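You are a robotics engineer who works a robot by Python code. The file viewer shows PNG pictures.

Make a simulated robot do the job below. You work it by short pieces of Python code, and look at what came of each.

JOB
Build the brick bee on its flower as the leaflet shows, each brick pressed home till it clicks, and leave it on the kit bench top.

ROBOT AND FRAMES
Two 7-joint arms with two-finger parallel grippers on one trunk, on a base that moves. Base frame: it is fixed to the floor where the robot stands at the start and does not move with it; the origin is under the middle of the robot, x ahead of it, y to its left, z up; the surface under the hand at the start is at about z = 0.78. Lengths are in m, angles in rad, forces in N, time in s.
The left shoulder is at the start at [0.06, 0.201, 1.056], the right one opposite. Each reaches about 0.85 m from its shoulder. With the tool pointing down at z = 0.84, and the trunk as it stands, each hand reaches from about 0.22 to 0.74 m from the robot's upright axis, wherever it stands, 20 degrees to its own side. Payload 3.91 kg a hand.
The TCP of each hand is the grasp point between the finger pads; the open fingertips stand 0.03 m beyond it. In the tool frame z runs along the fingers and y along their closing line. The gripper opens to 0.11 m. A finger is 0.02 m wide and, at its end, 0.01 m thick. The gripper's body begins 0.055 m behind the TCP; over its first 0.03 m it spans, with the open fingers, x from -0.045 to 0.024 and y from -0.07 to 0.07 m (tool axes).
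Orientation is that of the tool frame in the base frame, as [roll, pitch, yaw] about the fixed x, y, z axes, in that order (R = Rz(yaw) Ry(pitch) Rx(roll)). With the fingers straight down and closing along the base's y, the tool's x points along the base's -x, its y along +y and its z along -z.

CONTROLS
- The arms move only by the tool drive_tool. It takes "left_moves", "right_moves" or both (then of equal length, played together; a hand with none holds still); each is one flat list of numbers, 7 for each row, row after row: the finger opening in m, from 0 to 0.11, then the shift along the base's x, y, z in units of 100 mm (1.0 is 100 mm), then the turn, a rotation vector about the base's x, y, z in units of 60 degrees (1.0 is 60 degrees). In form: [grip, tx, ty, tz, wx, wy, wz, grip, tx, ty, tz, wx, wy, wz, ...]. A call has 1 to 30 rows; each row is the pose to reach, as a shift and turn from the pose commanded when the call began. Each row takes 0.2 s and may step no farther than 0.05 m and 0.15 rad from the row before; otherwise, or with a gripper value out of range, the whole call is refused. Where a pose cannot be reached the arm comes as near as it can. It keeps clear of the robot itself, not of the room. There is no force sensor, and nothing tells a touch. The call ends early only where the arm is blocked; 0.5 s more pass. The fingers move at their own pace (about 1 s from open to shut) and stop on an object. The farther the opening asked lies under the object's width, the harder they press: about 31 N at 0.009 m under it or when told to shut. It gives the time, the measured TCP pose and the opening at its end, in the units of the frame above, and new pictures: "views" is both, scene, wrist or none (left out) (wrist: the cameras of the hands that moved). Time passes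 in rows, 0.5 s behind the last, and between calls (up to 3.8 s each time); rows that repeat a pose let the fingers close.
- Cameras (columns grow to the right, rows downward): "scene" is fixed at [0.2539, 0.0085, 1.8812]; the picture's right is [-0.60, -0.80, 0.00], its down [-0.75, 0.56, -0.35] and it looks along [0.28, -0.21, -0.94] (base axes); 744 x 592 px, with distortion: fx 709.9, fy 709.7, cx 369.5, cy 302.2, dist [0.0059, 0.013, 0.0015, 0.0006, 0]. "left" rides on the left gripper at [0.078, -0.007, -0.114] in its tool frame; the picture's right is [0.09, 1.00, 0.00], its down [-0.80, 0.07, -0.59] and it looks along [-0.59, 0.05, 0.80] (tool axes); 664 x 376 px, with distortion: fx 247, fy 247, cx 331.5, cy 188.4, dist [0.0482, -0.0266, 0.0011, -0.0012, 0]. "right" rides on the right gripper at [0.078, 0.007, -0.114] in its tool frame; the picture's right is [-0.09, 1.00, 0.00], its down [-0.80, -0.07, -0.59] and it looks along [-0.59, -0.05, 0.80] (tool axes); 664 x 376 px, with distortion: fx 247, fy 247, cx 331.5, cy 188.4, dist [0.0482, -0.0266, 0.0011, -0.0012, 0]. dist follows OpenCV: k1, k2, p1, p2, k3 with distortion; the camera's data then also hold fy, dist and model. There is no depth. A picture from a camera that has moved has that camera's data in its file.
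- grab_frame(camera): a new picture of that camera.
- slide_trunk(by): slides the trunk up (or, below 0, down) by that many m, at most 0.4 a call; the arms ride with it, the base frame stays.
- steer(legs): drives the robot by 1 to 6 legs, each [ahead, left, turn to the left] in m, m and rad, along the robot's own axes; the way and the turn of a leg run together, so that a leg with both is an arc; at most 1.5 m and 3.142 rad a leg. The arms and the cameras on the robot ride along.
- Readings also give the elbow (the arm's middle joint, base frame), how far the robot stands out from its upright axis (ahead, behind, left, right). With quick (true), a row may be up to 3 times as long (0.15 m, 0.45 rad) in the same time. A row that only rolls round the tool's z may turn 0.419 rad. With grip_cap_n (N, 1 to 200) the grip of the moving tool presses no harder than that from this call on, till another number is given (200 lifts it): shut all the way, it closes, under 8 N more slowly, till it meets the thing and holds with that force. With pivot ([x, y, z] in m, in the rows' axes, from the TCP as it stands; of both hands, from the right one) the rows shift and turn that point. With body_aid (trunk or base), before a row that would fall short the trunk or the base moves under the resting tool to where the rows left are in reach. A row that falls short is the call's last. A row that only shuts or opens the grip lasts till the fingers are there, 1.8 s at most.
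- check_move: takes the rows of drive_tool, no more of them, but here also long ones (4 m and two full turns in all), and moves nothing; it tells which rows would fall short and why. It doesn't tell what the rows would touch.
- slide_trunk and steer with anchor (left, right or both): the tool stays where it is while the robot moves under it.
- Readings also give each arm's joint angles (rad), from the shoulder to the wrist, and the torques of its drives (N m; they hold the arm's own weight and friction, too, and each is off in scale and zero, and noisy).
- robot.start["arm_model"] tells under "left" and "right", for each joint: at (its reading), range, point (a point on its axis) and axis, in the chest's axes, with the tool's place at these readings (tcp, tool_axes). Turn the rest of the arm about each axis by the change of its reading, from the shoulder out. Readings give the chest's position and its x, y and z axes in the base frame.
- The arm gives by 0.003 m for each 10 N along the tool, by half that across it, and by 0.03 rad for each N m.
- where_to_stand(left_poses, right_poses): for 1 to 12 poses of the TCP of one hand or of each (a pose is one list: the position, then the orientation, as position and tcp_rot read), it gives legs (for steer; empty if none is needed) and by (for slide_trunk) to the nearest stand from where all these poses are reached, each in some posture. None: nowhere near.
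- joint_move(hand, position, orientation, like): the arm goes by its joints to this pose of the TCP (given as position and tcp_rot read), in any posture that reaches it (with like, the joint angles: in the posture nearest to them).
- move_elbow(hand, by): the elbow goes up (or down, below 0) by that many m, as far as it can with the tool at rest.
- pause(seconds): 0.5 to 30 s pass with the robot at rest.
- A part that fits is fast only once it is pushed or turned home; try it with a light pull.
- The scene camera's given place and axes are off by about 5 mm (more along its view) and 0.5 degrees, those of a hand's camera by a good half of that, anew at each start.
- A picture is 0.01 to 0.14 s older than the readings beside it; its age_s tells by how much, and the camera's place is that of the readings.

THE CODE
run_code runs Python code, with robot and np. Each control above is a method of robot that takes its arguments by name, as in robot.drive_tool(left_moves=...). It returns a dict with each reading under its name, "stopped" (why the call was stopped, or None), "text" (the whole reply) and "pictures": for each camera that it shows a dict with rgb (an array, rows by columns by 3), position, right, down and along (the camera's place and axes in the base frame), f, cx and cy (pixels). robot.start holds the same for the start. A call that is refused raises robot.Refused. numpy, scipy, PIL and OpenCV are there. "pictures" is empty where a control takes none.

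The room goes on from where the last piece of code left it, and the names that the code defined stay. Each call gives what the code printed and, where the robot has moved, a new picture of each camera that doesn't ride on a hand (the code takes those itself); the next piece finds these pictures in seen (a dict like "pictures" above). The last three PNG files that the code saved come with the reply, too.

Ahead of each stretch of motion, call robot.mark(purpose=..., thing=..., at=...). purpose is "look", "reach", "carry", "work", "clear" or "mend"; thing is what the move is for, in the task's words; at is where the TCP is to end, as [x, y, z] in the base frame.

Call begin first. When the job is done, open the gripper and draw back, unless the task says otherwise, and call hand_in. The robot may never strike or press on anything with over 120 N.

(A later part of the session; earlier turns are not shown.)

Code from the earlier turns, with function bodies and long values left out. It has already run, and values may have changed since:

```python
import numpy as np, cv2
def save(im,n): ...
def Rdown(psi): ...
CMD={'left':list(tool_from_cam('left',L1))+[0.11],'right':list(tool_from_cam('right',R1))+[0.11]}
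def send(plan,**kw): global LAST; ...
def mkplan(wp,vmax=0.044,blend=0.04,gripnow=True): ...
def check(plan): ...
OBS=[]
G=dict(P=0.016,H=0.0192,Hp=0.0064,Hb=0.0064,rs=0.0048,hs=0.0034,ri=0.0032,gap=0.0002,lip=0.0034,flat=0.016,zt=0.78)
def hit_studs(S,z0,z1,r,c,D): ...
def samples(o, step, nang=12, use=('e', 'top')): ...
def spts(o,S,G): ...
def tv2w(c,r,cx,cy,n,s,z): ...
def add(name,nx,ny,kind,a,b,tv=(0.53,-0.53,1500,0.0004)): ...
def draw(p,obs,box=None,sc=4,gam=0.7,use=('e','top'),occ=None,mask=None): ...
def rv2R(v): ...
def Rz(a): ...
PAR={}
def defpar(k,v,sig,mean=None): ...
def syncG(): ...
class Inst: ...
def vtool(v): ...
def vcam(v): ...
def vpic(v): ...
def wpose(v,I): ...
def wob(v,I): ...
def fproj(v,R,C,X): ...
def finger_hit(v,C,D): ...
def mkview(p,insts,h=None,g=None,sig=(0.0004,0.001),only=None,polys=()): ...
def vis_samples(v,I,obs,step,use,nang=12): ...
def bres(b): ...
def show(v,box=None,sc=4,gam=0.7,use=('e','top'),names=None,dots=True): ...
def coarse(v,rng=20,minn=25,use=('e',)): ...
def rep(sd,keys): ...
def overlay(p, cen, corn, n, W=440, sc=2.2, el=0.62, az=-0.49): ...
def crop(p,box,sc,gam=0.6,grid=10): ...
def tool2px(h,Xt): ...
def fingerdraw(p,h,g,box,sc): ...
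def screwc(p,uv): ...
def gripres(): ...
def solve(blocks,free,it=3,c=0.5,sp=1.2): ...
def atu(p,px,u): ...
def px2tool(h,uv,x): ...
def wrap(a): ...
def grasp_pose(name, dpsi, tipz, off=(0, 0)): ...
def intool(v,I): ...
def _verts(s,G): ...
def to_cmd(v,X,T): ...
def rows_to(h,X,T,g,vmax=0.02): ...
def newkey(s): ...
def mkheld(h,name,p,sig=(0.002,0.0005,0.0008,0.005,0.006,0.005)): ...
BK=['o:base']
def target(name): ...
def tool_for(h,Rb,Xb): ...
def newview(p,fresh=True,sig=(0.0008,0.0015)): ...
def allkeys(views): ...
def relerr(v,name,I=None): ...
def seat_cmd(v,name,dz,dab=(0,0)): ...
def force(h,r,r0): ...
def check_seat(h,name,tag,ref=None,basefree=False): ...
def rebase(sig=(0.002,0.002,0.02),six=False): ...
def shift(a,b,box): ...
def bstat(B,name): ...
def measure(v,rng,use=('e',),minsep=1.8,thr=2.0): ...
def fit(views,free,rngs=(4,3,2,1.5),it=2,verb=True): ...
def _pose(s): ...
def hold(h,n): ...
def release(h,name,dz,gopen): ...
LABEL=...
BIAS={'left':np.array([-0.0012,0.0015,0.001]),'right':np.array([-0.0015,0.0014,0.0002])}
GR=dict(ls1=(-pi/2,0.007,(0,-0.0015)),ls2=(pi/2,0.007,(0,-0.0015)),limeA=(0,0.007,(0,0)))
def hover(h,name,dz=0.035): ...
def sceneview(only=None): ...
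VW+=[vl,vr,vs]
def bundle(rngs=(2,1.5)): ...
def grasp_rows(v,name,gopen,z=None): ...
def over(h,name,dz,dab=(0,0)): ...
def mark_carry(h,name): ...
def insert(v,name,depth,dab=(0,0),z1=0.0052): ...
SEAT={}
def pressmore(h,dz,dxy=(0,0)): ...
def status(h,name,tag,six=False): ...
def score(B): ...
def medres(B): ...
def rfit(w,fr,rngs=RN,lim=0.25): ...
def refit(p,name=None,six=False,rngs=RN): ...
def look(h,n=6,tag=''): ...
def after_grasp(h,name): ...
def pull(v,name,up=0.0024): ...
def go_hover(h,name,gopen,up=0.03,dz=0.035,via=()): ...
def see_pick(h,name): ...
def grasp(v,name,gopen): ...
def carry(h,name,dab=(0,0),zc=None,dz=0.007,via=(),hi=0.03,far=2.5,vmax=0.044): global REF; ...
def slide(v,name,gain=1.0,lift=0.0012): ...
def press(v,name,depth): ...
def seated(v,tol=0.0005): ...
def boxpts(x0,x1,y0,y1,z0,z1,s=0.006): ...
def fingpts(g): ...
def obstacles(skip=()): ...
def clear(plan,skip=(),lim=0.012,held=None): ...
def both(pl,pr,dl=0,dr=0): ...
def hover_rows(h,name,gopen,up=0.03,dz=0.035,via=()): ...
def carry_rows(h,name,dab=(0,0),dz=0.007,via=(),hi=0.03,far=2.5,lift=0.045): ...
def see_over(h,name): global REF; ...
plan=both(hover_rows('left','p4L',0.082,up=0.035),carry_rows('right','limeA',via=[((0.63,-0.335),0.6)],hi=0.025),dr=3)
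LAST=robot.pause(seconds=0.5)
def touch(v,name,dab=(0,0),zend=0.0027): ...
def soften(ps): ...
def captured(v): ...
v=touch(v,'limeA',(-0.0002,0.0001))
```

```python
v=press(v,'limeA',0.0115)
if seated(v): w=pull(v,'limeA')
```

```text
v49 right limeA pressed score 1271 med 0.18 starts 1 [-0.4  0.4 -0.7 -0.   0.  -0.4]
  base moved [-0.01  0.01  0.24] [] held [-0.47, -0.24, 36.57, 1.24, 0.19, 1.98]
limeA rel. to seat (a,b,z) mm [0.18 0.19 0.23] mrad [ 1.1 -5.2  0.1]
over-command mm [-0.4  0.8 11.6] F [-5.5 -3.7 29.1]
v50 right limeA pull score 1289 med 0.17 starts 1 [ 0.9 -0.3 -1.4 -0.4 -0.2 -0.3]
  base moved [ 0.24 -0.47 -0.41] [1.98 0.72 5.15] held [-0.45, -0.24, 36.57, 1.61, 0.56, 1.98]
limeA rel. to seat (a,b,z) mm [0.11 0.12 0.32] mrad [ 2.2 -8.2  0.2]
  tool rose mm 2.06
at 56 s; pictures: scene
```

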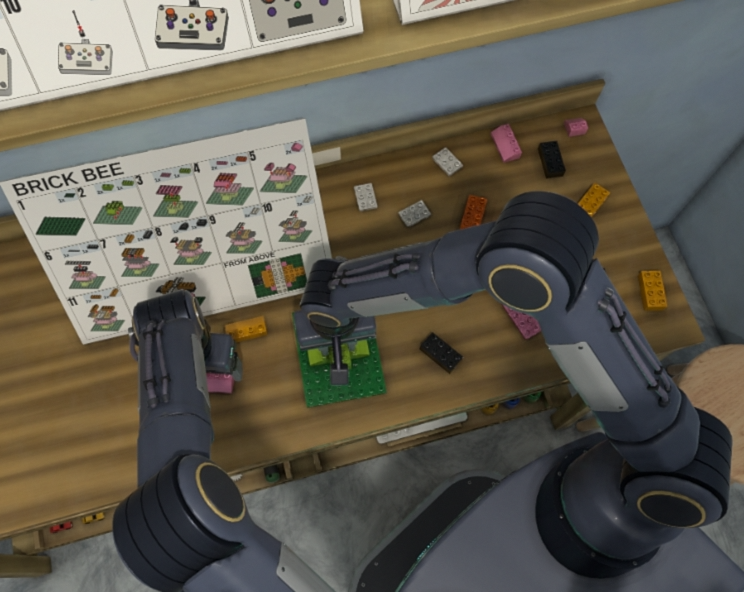

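```python
VW.append(v); release('right','limeA',0.0022,0.046)
GR['pinkP']=(0,0.0006,(0,0)); BIAS['right']=np.array([-0.0017,0.0013,-0.0003])
plan={'right':soften(hover_rows('right','pinkP',0.082,up=0.028,dz=0.022))}; o=clear(plan)
def reach_mark(name): robot.mark(purpose='reach',thing=LABEL[name],at=grasp_pose(name,*GR[name])[0].round(3).tolist())
def safe(o,lim=0.002): 
    bad={k:v for k,v in o.items() if v[0]<lim and v[1]>1 and k[2]!='bench'}
    if bad: print('TOO NEAR',bad)
    return not bad
if safe(o):
    reach_mark('pinkP'); send(plan); vr=see_pick('right','pinkP'); save(show(vr,(0,0,664,230),2.6),'a.png')
```

```text
near: {'r:fing-limeB': '6.6@1/15', 'r:fing-ls1': '6.7@1/15', 'r:fing-ls2': '6.4@1/15', 'r:fing-limeA': '6.6@1/15'}
  hands gap 0.089
v51 right pinkP hover score 892 med 0.20 starts 1 [ 0.3  0.5  0.1  0.3 -0.3 -0.7]
   pinkP moved [-0.1 -0.2 -0.4] to go [  0.   -0.3 -21.8] [-0.1  3.3 -1.4]
at 60 s; pictures: scene, a.png
```

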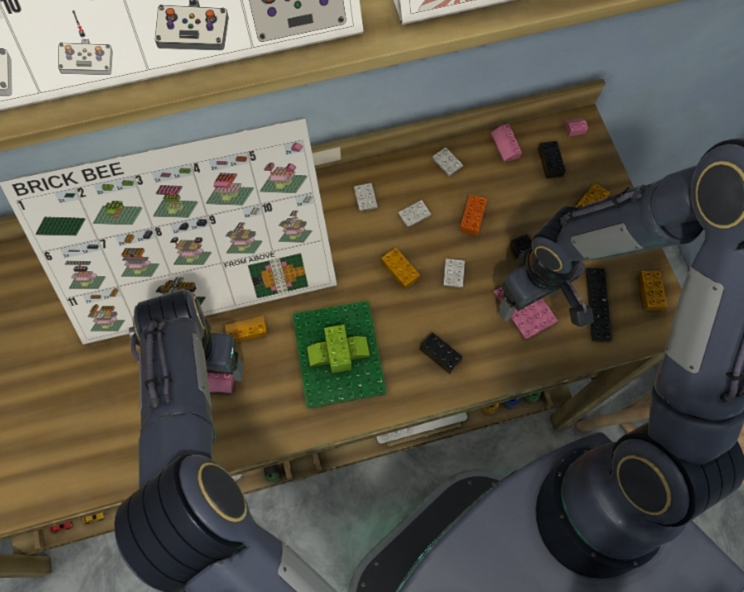

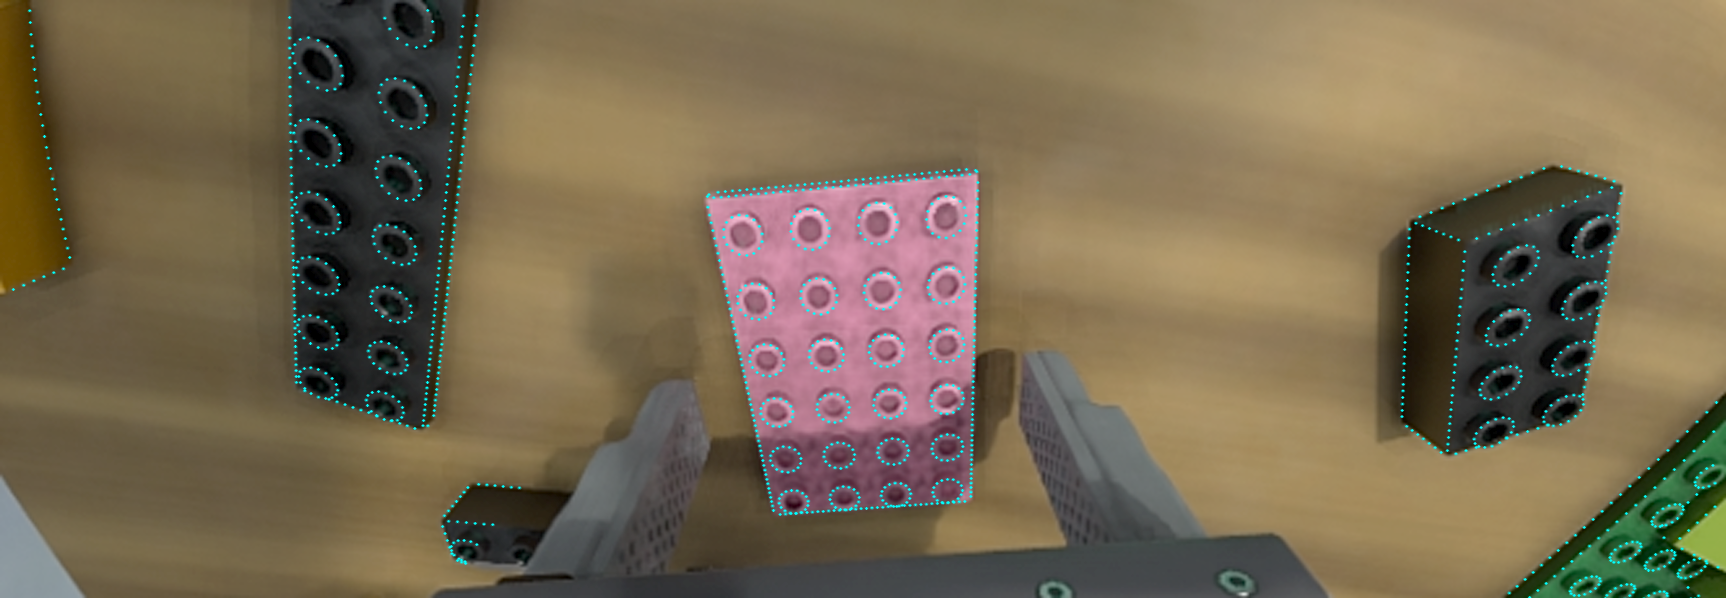

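```python
VW.append(vr); REF=LAST
vr=grasp(vr,'pinkP',0.078); print(force('right',LAST,REF)[0])
plan={'right':soften(carry_rows('right','pinkP',hi=0.022,lift=0.05))}; o=clear(plan)
save(show(vr,(200,40,470,230),4),'a.png')
```

```text
v52 right pinkP held score 485 med 0.23 starts 1 [ 0.1 -0.   0.2  0.9 -0.3  0.2]
  g 0.0628 held [-0.09, -0.2, 31.46, 1.32, -0.43, 0.97] true-cmd [-1.81  1.41  0.45]
[ 0.7 -2.   2.2]
  near: {'r:fing-bench': '4.8@1/15', 'r:held-bench': '3.2@1/15', 'r:held-limeA': '3.2@15/15'}
  hands gap 0.089
at 63 s; pictures: scene, a.png
```

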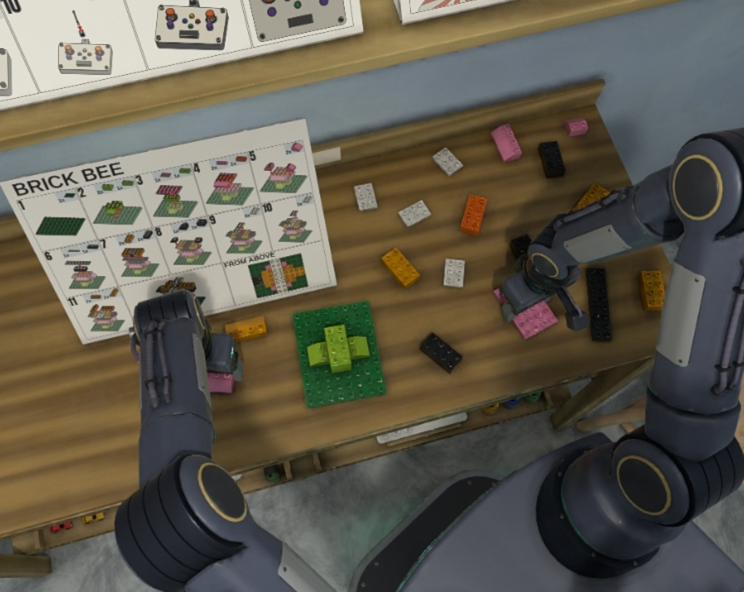

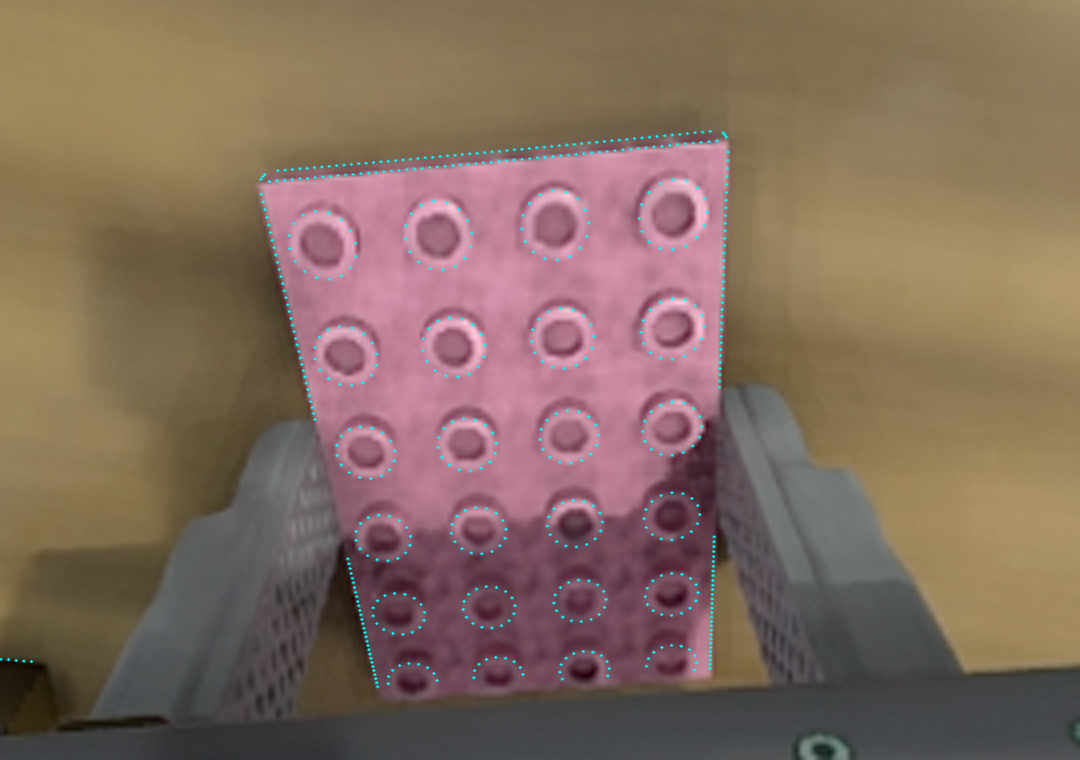

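```python
mark_carry('right','pinkP'); send(plan); v=see_over('right','pinkP')
save(show(v,(130,0,530,230),3.5),'b.png')
```

```text
v53 right pinkP over score 1018 med 0.20 starts 1 [ 0.7  1.4 -0.7  1.1  0.6  1.3]
  base moved [-0.   -0.12 -1.34] [] held [-0.05, -0.21, 31.4, 1.6, 0.05, 0.72]
pinkP rel. to seat (a,b,z) mm [0.01 0.38 6.56] mrad [-1.4 -5.1  4.6]
  true-cmd [-1.68  1.67 -0.42]
at 66 s; pictures: scene, b.png
```

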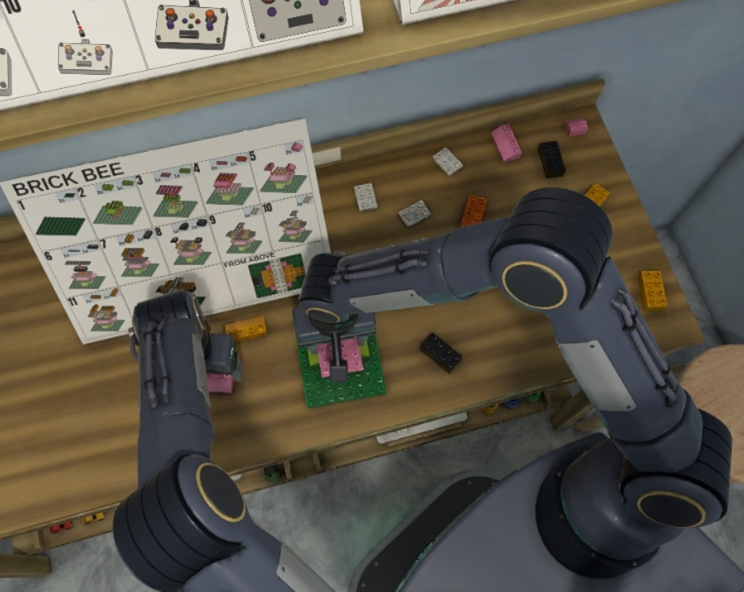

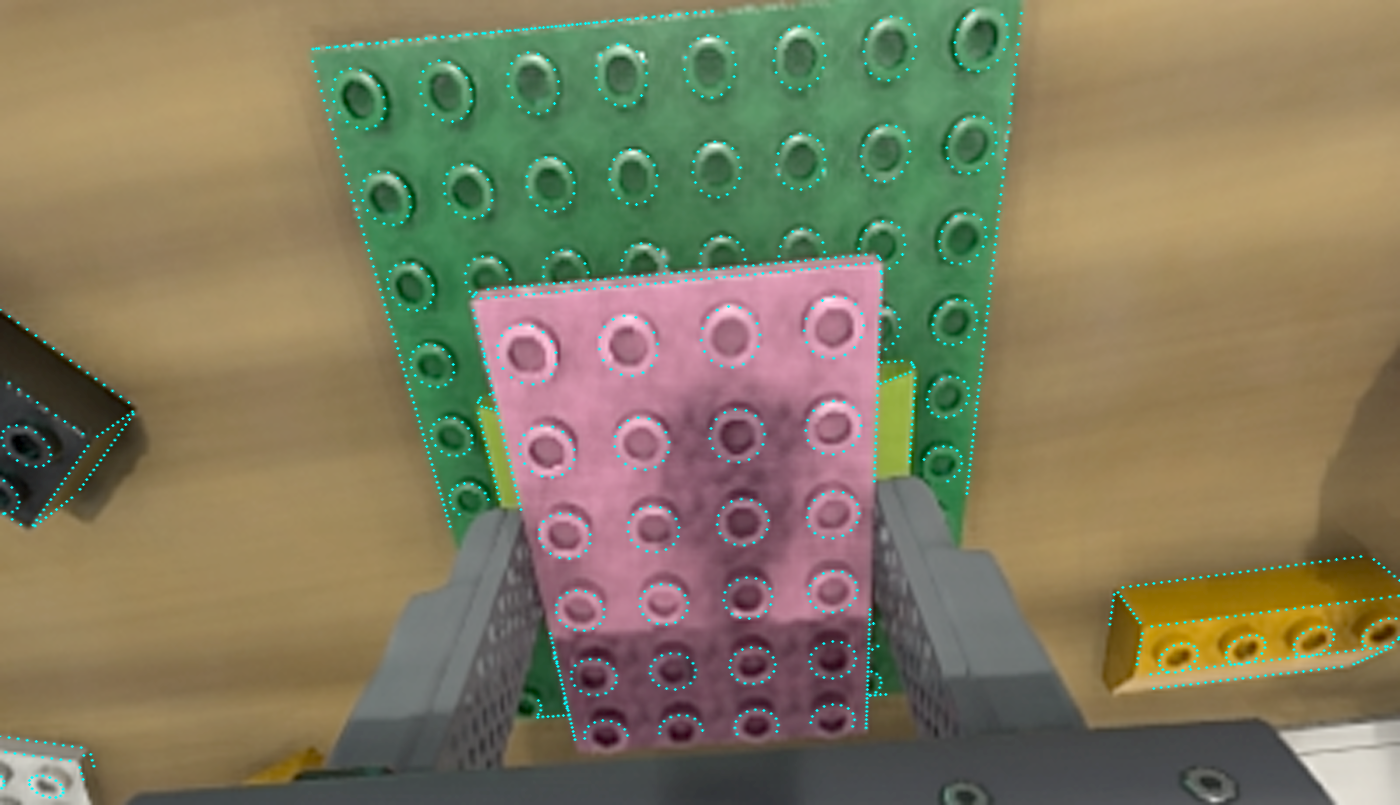

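```python
def finish(v,name,depth,dab=(0,0),tries=2):
    v=touch(v,name,dab)
    for i in range(tries):
        if captured(v) or np.hypot(*v['err'][0][:2])>0.002: break
        v=slide(v,name)
    if not captured(v): print('NOT CAPTURED'); return v,None
    z0=v['err'][0][2]; v=press(v,name,depth); print('  travel %.2f'%((z0-v['err'][0][2])*1e3))
    if not seated(v): print('NOT SEATED'); return v,None
    return v,pull(v,name)
VW.append(v); v,w=finish(v,'pinkP',0.0115)
```

```text
v54 right pinkP touch score 1034 med 0.19 starts 1 [ 0.8  0.5 -0.5  1.6 -0.3  0.1]
  base moved [-0.23 -0.26 -3.84] [] held [-0.04, -0.2, 31.37, 1.66, 0.22, 0.76]
pinkP rel. to seat (a,b,z) mm [0.1  0.2  3.88] mrad [-1.3  5.9 -0.1]
over-command mm [0.2 0.1 0.7] F [ 1.  -0.1  1.3]
v55 right pinkP pressed score 1019 med 0.20 starts 1 [ 0.3  0.7 -0.6 -0.9 -0.8 -0.8]
  base moved [-0.04  0.17 -0.07] [] held [-0.03, -0.22, 31.34, 1.7, -1.53, 0.69]
pinkP rel. to seat (a,b,z) mm [0.11 0.22 0.29] mrad [-1.1  4.7 -0.3]
over-command mm [ 0.2  0.3 11.2] F [-4.8 -3.4 29.9]
  travel 3.60
v56 right pinkP pull score 1029 med 0.19 starts 1 [ 0.4  0.1  0.4 -0.1 -0.1  0. ]
  base moved [-0.44 -0.06 -0.83] [ 2.06 -1.37  5.07] held [-0.03, -0.2, 31.33, 1.62, -2.2, 0.64]
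pinkP rel. to seat (a,b,z) mm [-0.01  0.11  0.34] mrad [1.4 0.6 0.2]
  tool rose mm 2.10
at 70 s; pictures: scene
```

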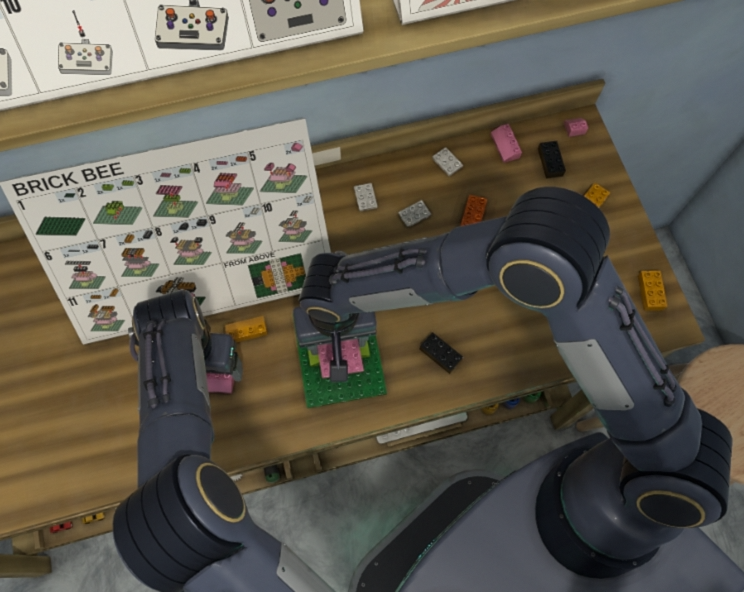

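```python
def pick_rows(h,name,gopen,up=0.028,via=(),above=0.035):
    X0,T0,g=CMD[h]; X,T=hover(h,name,0.0); zt=X0[2]+up
    ps=mkplan({h:[(X0+[0,0,up],T0,g)]+[(a,b,gopen) for a,b in via]+[(np.r_[X[:2],max(X[2]+above+0.01,X[2]+above+0.4*(zt-X[2]-above))],T,gopen),(X,T,gopen)]},blend=0.02)[h]
    return ps[:-1]+[(X+[0,0,0.001],T,gopen),(X,T,gopen)]
def do_pick(h,name,plan):
    reach_mark(name); plan={k:p+[(p[-1][0],p[-1][1],0.0 if k==h else p[-1][2])] for k,p in plan.items()}
    send(plan); return after_grasp(h,name)
VW.append(v); release('right','pinkP',0.0022,0.076)
plan={'right':pick_rows('right','orange',0.048)}; o=clear(plan)
if safe(o):
    vr=do_pick('right','orange',plan); assert 0.028<LAST['right_gripper_width']<0.033
    plan={'right':soften(carry_rows('right','orange',hi=0.022,lift=0.05))}; o=clear(plan)
    if safe(o):
        mark_carry('right','orange'); send(plan); v=see_over('right','orange'); save(show(v,(130,0,530,230),3.5),'b.png')
```

```text
near: {'r:fing-pinkP': '5.8@1/14', 'r:fing-orange': '8.2@11/14', 'r:fing-bench': '7.0@14/14'}
  hands gap 0.089
v57 right orange held score 663 med 0.18 starts 1 [ 1.  -0.1 -1.1 -0.8  1.5  0.1]
  g 0.0306 held [0.7, -0.15, 37.17, -1.23, -4.27, 1.55] true-cmd [-1.02  0.78 -0.27]
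  near: {'r:fing-bench': '10.3@1/16', 'r:held-bench': '2.9@1/16', 'r:held-pinkP': '3.2@16/16', 'r:held-limeA': '9.6@16/16', 'r:fing-pinkP': '10.3@16/16'}
  hands gap 0.089
v58 right orange over score 1332 med 0.18 starts 1 [-0.5 -0.3  0.4  0.2 -1.  -0.1]
  base moved [ 0.86 -0.17  1.26] [] held [0.69, -0.17, 37.23, -1.91, -0.98, 2.85]
orange rel. to seat (a,b,z) mm [-1.54  0.59  6.8 ] mrad [-2.4  1.4 -2.6]
  true-cmd [-1.66  2.25 -0.24]
at 79 s; pictures: scene, b.png
```

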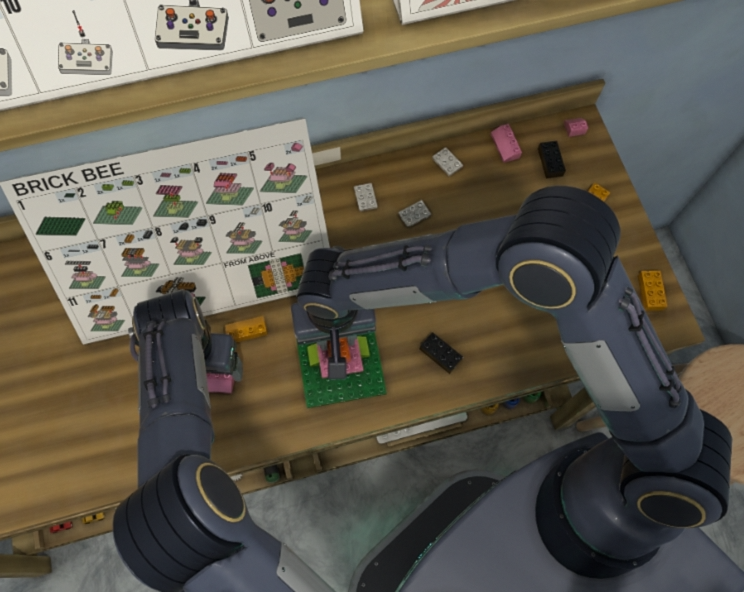

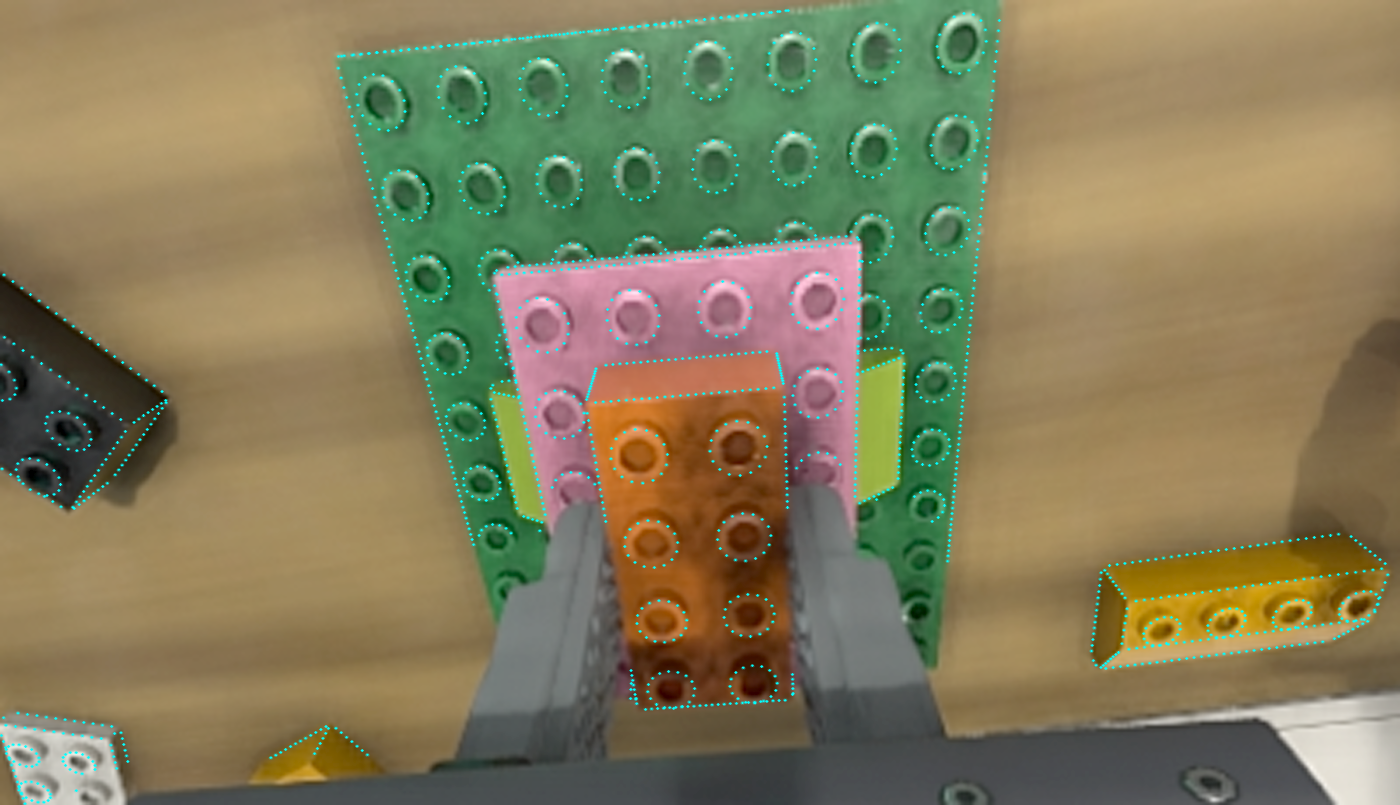

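```python
VW.append(v); v,w=finish(v,'orange',0.0115,(0.0,0.0002))
```

```text
v59 right orange touch score 1274 med 0.20 starts 1 [ 0.8  0.1 -0.8  0.2 -1.4  0.1]
  base moved [-0.04 -0.03 -0.51] [] held [0.7, -0.17, 37.28, -2.29, 0.89, 3.7]
orange rel. to seat (a,b,z) mm [ 0.28 -0.3   3.55] mrad [-1.3  2.5 -2.5]
over-command mm [-0.2  0.6  0.7] F [ 0.5  0.5 -0.3]
v60 right orange slide score 1275 med 0.19 starts 1 [ 0.8  0.1 -0.8  0.2 -1.5  0.1]
  base moved [-0.63 -0.36 -2.14] [] held [0.72, -0.18, 37.31, -2.55, 2.26, 3.79]
orange rel. to seat (a,b,z) mm [0.38 0.12 3.2 ] mrad [-1.3  3.6  0.1]
over-command mm [-0.5  0.2  0.4] F [0.9 0.1 0.8]
v61 right orange slide score 1282 med 0.19 starts 1 [-0.  -0.1 -1.7 -0.7 -0.4  0.1]
  base moved [-0.14  0.77 -1.68] [] held [0.74, -0.18, 37.33, -2.82, 3.18, 4.02]
orange rel. to seat (a,b,z) mm [0.33 0.1  3.13] mrad [-0.9  4.3  0.7]
over-command mm [-0.2  0.9  0.4] F [ 0.9 -0.2  0.8]
v62 right orange pressed score 1280 med 0.20 starts 1 [ 0.2  0.2 -1.6 -0.8 -1.1 -0.2]
  base moved [-0.18  0.09  0.09] [] held [0.69, -0.22, 37.33, -2.82, 2.53, 4.71]
orange rel. to seat (a,b,z) mm [ 0.44  0.12 -0.56] mrad [0.6 4.8 0. ]
over-command mm [-0.3  1.  10.9] F [-4.1 -3.5 27.9]
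  travel 3.69
NOT SEATED
at 84 s; pictures: scene
```

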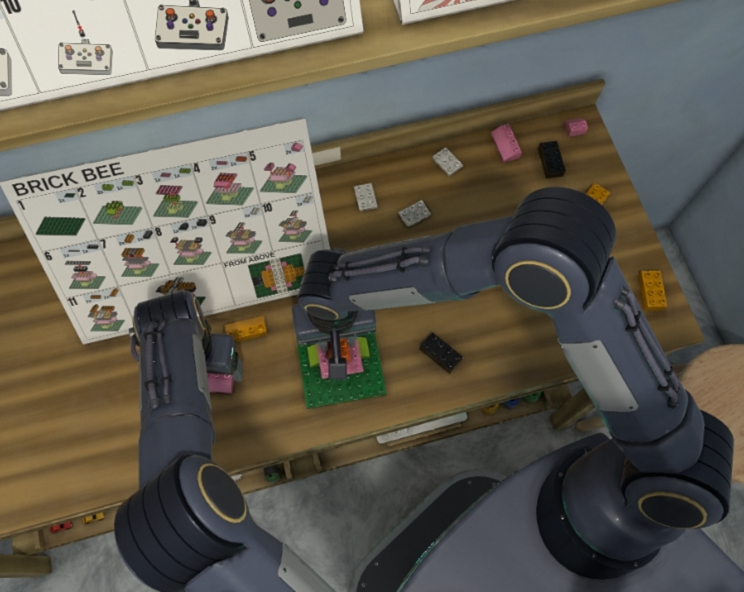

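```python
def rayfix(v,z):
    e=v['err'][0]; I=[i for i in v['insts'] if i.mode=='held'][0]; R,X=wpose(v,I); d=Rz(PAR[BK[0]][2]).T@(X+[0,0,I.ob.h(G)]-vcam(v)[1])
    return e+d*(z-e[2])/d[2]
def captured(v):
    e=rayfix(v,0.00365); e0,rv=v['err']; print('  lateral if captured',(e[:2]*1e3).round(2))
    return min(np.hypot(e[0],e[1]),np.hypot(e0[0],e0[1])+0.00005)<0.00036 and abs(rv[2])<0.009 and 0.0026<e0[2]<0.0041
def finish(v,name,depth,dab=(0,0),tries=2,dopull=True):
    v=touch(v,name,dab)
    for i in range(tries+1):
        ok=captured(v)
        if ok or i==tries or np.hypot(*v['err'][0][:2])>0.002: break
        v=slide(v,name)
    if not ok: print('NOT CAPTURED'); return v,None
    z0=v['err'][0][2]; v=press(v,name,depth); tr=z0-v['err'][0][2]; print('  travel %.2f'%(tr*1e3))
    if not(tr>0.0032 and abs(v['err'][0][2])<0.0008): print('NOT SEATED'); return v,None
    return v,(pull(v,name) if dopull else None)
w=pull(v,'orange')
```

```text
v63 right orange pull score 1333 med 0.19 starts 1 [-0.7  1.  -0.8  1.8 -0.1 -0.1]
  base moved [-0.44  0.06 -0.43] [ 2.46 -2.52  7.83] held [0.71, -0.21, 37.37, -2.63, 3.74, 5.02]
orange rel. to seat (a,b,z) mm [ 0.32  0.02 -0.52] mrad [ 2.8  1.4 -0.3]
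  tool rose mm 2.53
at 85 s; pictures: scene
```

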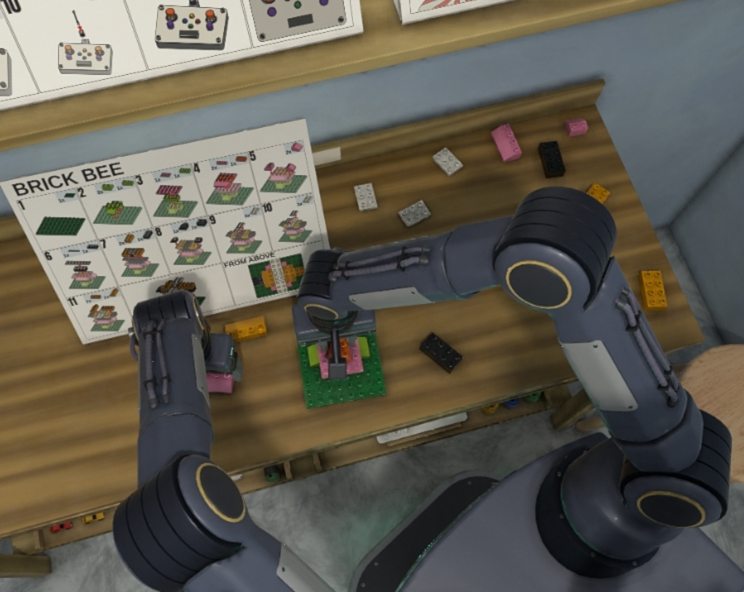

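```python
VW.append(v); release('right','orange',0.0025,0.046)
vl=see_pick('left','p4L'); VW.append(vl)
GR['p4R']=(0,0.001,(-0.008,0))
pr=soften(hover_rows('right','p4R',0.05,up=0.028,dz=0.034,via=[(np.array([0.615,-0.42,0.885]),Rdown(-0.38))]))
pl=grasp_rows(vl,'p4L',0.078); pl=pl[:-1]+[pl[-2],pl[-1]]
plan=both(pl,pr,dl=3); o=clear({'right':plan['right']}); c=check(plan); print(len(plan['left']))
if safe(o) and 'every row' in c['text']:
    robot.mark(purpose='reach',thing='the two long pink slopes (step 4)',at=grasp_pose('p4R',*GR['p4R'])[0].round(3).tolist())
    send(plan); vl=after_grasp('left','p4L'); vr=see_pick('right','p4R')
    save(np.hstack([show(vl,(200,40,470,230),3.3),show(vr,(200,40,470,230),3.3)]),'a.png')
```

```text
v64 left p4L hover score 1024 med 0.22 starts 1 [ 0.1 -0.5 -0.7 -0.1  0.3  0.3]
   p4L moved [ 0.2 -0.   1.9] to go [ -0.4  -0.2 -34.6] [ 1.9 -4.1 -1. ]
  near: {'r:fing-pinkP': '6.9@1/19', 'r:fing-orange': '6.0@2/19', 'r:fing-p4R': '12.0@19/19'}
  hands gap 0.090
every row is in reach
19
v65 left p4L held score 735 med 0.23 starts 1 [ 0.6 -1.   0.9 -0.7  1.   3.3]
  g 0.0623 held [4.07, -0.03, 36.9, 0.43, 3.23, -0.99] true-cmd [-1.84  1.41  1.28]
v66 right p4R hover score 639 med 0.18 starts 1 [ 0.7 -0.7 -0.5 -0.8  0.1  0.1]
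   p4R moved [-0.1  0.  -1.5] to go [  0.   -0.6 -33.6] [-1.4  3.7 -5. ]
at 91 s; pictures: scene, a.png
```

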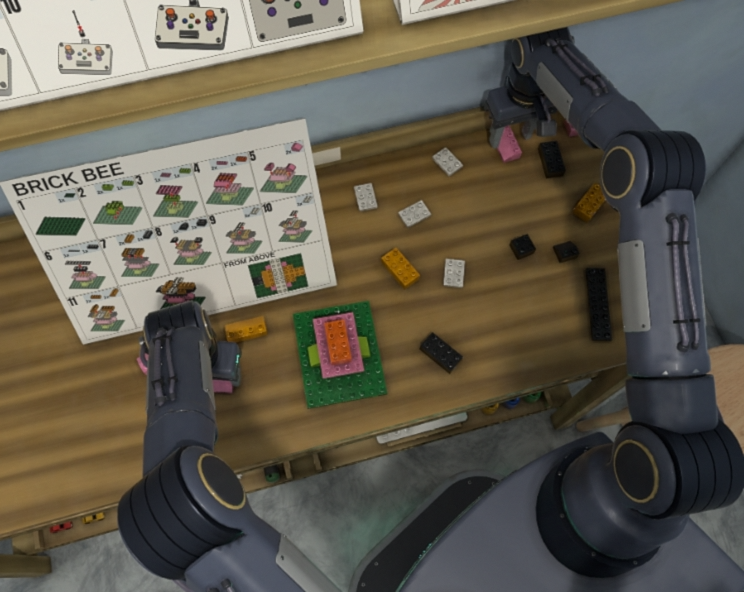

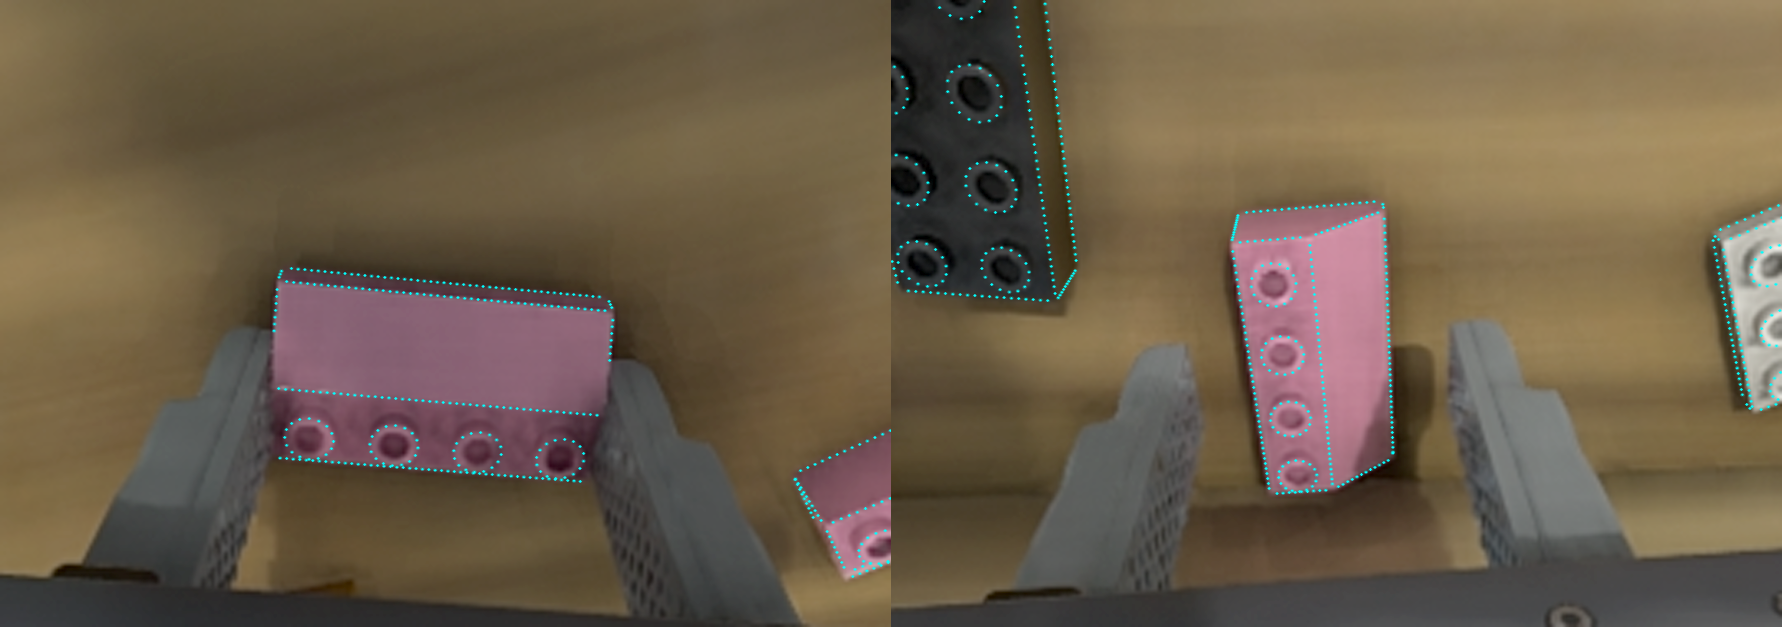

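```python
vr=grasp(vr,'p4R',0.046); assert 0.028<LAST['right_gripper_width']<0.033
def setdown_rows(h,xy,yaw,lift=0.02):
    X0,T0,g=CMD[h]; X,T=tool_for(h,Rz(yaw),np.r_[xy,G['zt']-0.0003]); Xc,Tc=X-BIAS[h],T
    ps=mkplan({h:[(X0+[0,0,lift],T0,g),(Xc+[0,0,lift],Tc,g),(Xc,Tc,g)]},blend=0.012,vmax=0.03)[h]; return soften(ps)
pr=setdown_rows('right',[0.618,-0.528],-0.44,lift=0.016)
pl=soften(carry_rows('left','p4L',(0,-0.0022),hi=0.036,lift=0.06,via=[((0.592,-0.065),0.45)]))
plan=both(pl,pr); o=clear(plan); c=check(plan); print(len(pl),len(pr))
save(show(vr,(200,40,470,230),3.3),'a.png')
```

```text
v67 right p4R held score 436 med 0.20 starts 1 [-0.5 -0.7 -1.3  0.4  0.4 -1.3]
  g 0.0309 held [-8.22, -0.18, 31.81, -1.32, -4.81, -1.54] true-cmd [-1.27  1.4   0.19]
  near: {'l:fing-bench': '10.6@1/22', 'l:held-bench': '3.7@1/22', 'l:held-orange': '2.6@22/22', 'l:fing-orange': '4.3@22/22', 'l:held-pinkP': '3.2@22/22', 'l:held-limeA': '9.6@22/22', 'l:fing-pinkP': '10.0@22/22', 'r:fing-bench': '1.5@11/22', 'r:held-upstand': '9.7@1/22', 'r:held-bench': '-0.3@11/22'}
  hands gap 0.168
every row is in reach
22 11
at 93 s; pictures: scene, a.png
```

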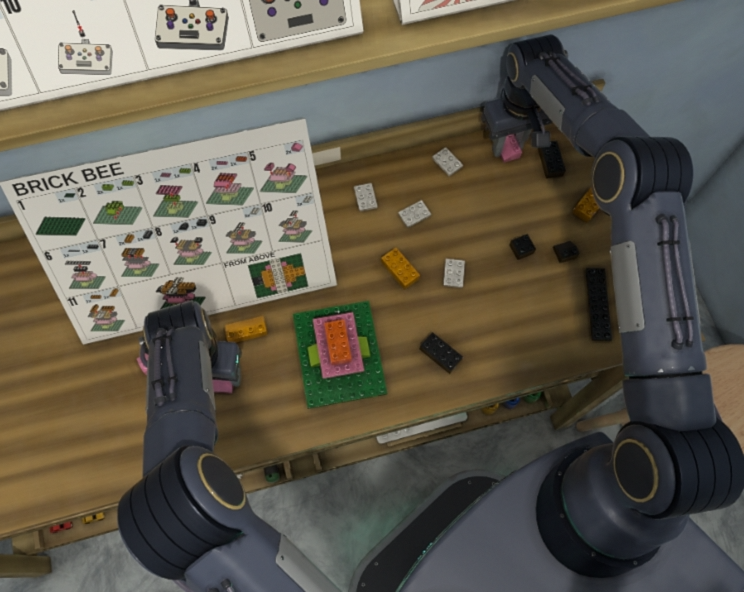

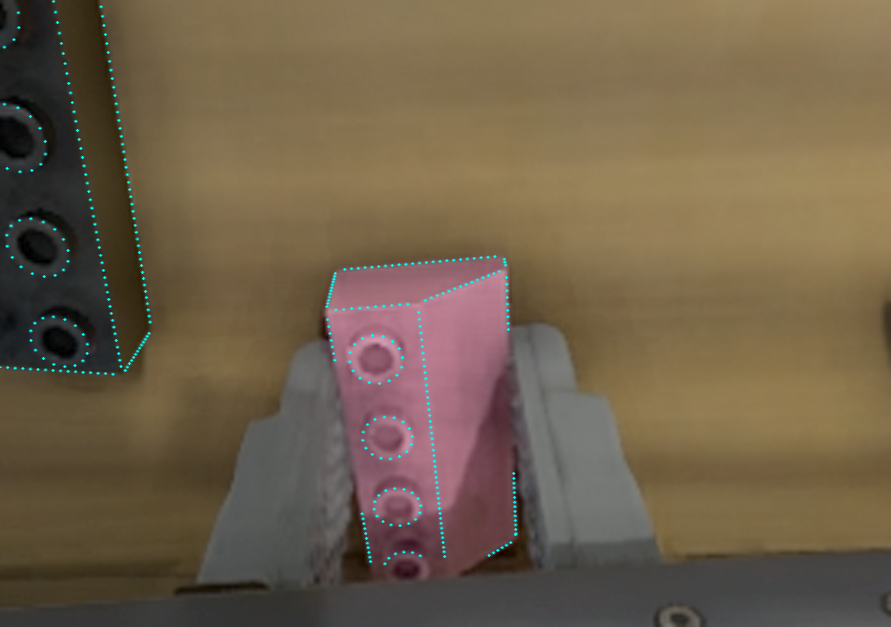

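```python
robot.mark(purpose='carry',thing='a long pink slope to the flower; the other away from the upstand for a grip by its ends (step 4)',at=tool_for('left',*target('p4L'))[0].round(3).tolist())
send(plan); v=see_over('left','p4L'); save(show(v,(130,0,530,230),3.5),'b.png')
```

```text
v68 left p4L over score 464 med 0.19 starts 1 [-0.2 -0.1 -0.3 -0.5 -0.4 -0. ]
  base moved [ 0.51 -0.31  0.01] [] held [4.13, -0.02, 36.87, 0.53, 2.75, -0.89]
p4L rel. to seat (a,b,z) mm [ 0.44 -2.47  7.01] mrad [ 1.  -0.9 -4.6]
  true-cmd [-1.23  1.01  1.57]
at 98 s; pictures: scene, b.png
```

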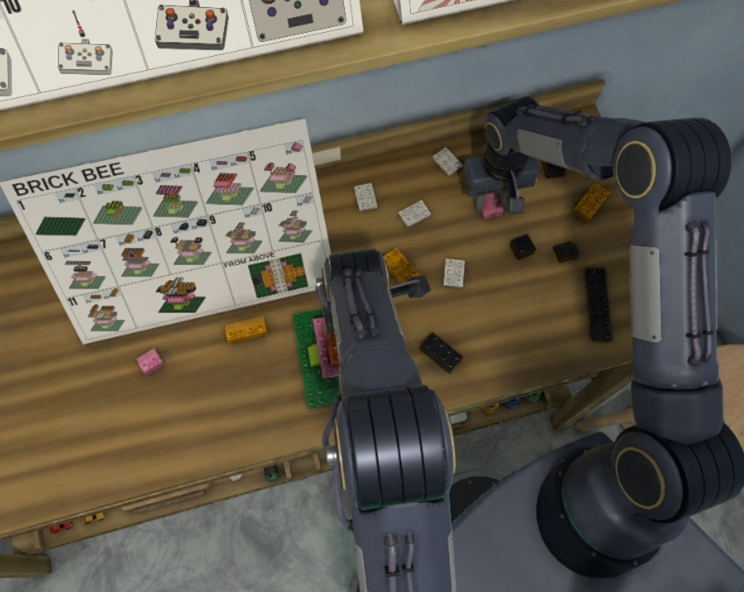

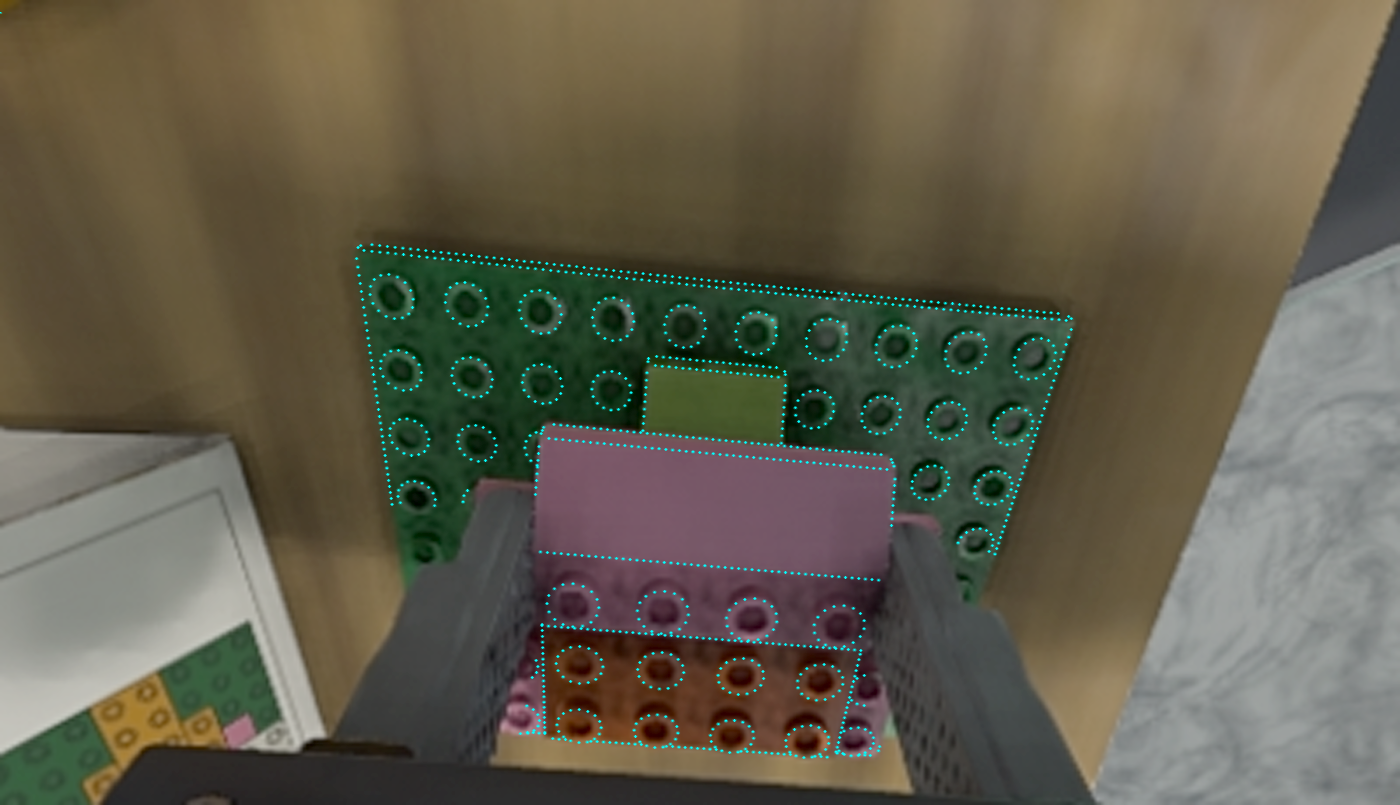

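```python
VW.append(v); v,w=finish(v,'p4L',0.0058,(0,0.0001))
```

```text
v69 left p4L touch score 451 med 0.20 starts 1 [-0.1 -0.2 -0.2 -0.2  0.  -0. ]
  base moved [0.22 0.64 2.23] [] held [4.13, -0.01, 36.87, 0.56, 2.77, -0.71]
p4L rel. to seat (a,b,z) mm [-0.07 -0.14  3.21] mrad [ 0.7 -3.   2.1]
over-command mm [ 0.8 -0.3  0.5] F [ 1.2 -0.2  3. ]
  lateral if captured [-0.05 -0.4 ]
v70 left p4L pressed score 474 med 0.20 starts 1 [ 0.1 -0.   0.3 -0.4 -0.4  0. ]
  base moved [-0.27  0.03 -1.85] [] held [4.16, -0.0, 36.86, 0.56, 3.04, -0.54]
p4L rel. to seat (a,b,z) mm [ 0.08 -0.14  0.07] mrad [1.2 0.8 3.2]
over-command mm [ 0.8 -0.3  5.8] F [-3.1  2.2 16.5]
  travel 3.14
NOT SEATED
at 100 s; pictures: scene
```

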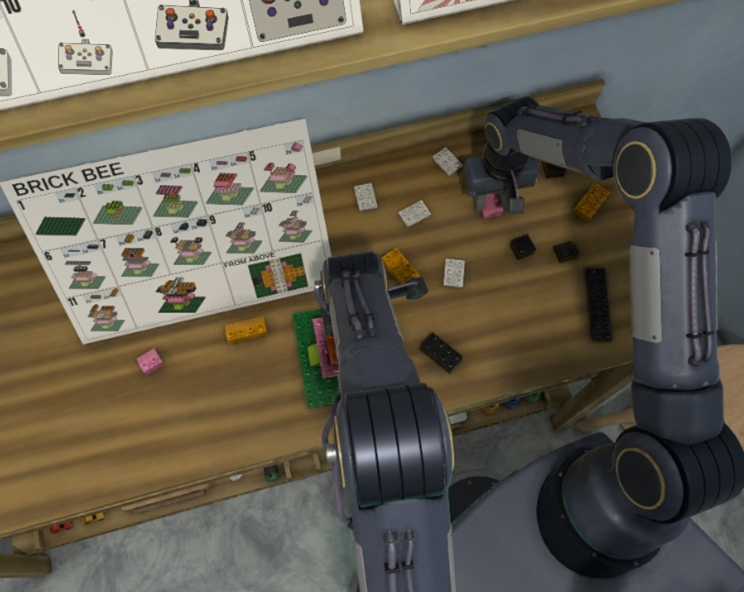

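```python
a=OBS[-1]; pressmore('left',0.0013); v=status('left','p4L','pressed2'); b=OBS[-1]
print('orange',shift(a,b,(288,184,372,212)),'held',shift(a,b,(288,160,372,183)),'base',shift(a,b,(240,72,430,100)))
t_=[o for o in OBS if o['tag']=='p4L touch'][-1]; print('base since touch',shift(t_,b,(240,72,430,100)))
save(show(v,(240,100,420,230),8),'b.png')
```

```text
v71 left p4L pressed2 score 478 med 0.20 starts 1 [ 0.   0.   0.2 -0.2  0.1 -0. ]
  base moved [-0.   -0.02  0.82] [] held [4.16, -0.0, 36.86, 0.54, 3.15, -0.47]
p4L rel. to seat (a,b,z) mm [-0.01 -0.12 -0.16] mrad [1.8 2.9 2.3]
over-command mm [ 0.8 -0.4  6.9] F [-2.8  2.1 19.5]
orange (array([0.08, 0.17], dtype=float32), 0.94) held (array([-0.01,  0.01], dtype=float32), 0.99) base (array([-0.25,  0.03], dtype=float32), 0.89)
base since touch (array([-0.34,  1.19], dtype=float32), 0.67)
at 101 s; pictures: scene, b.png
```

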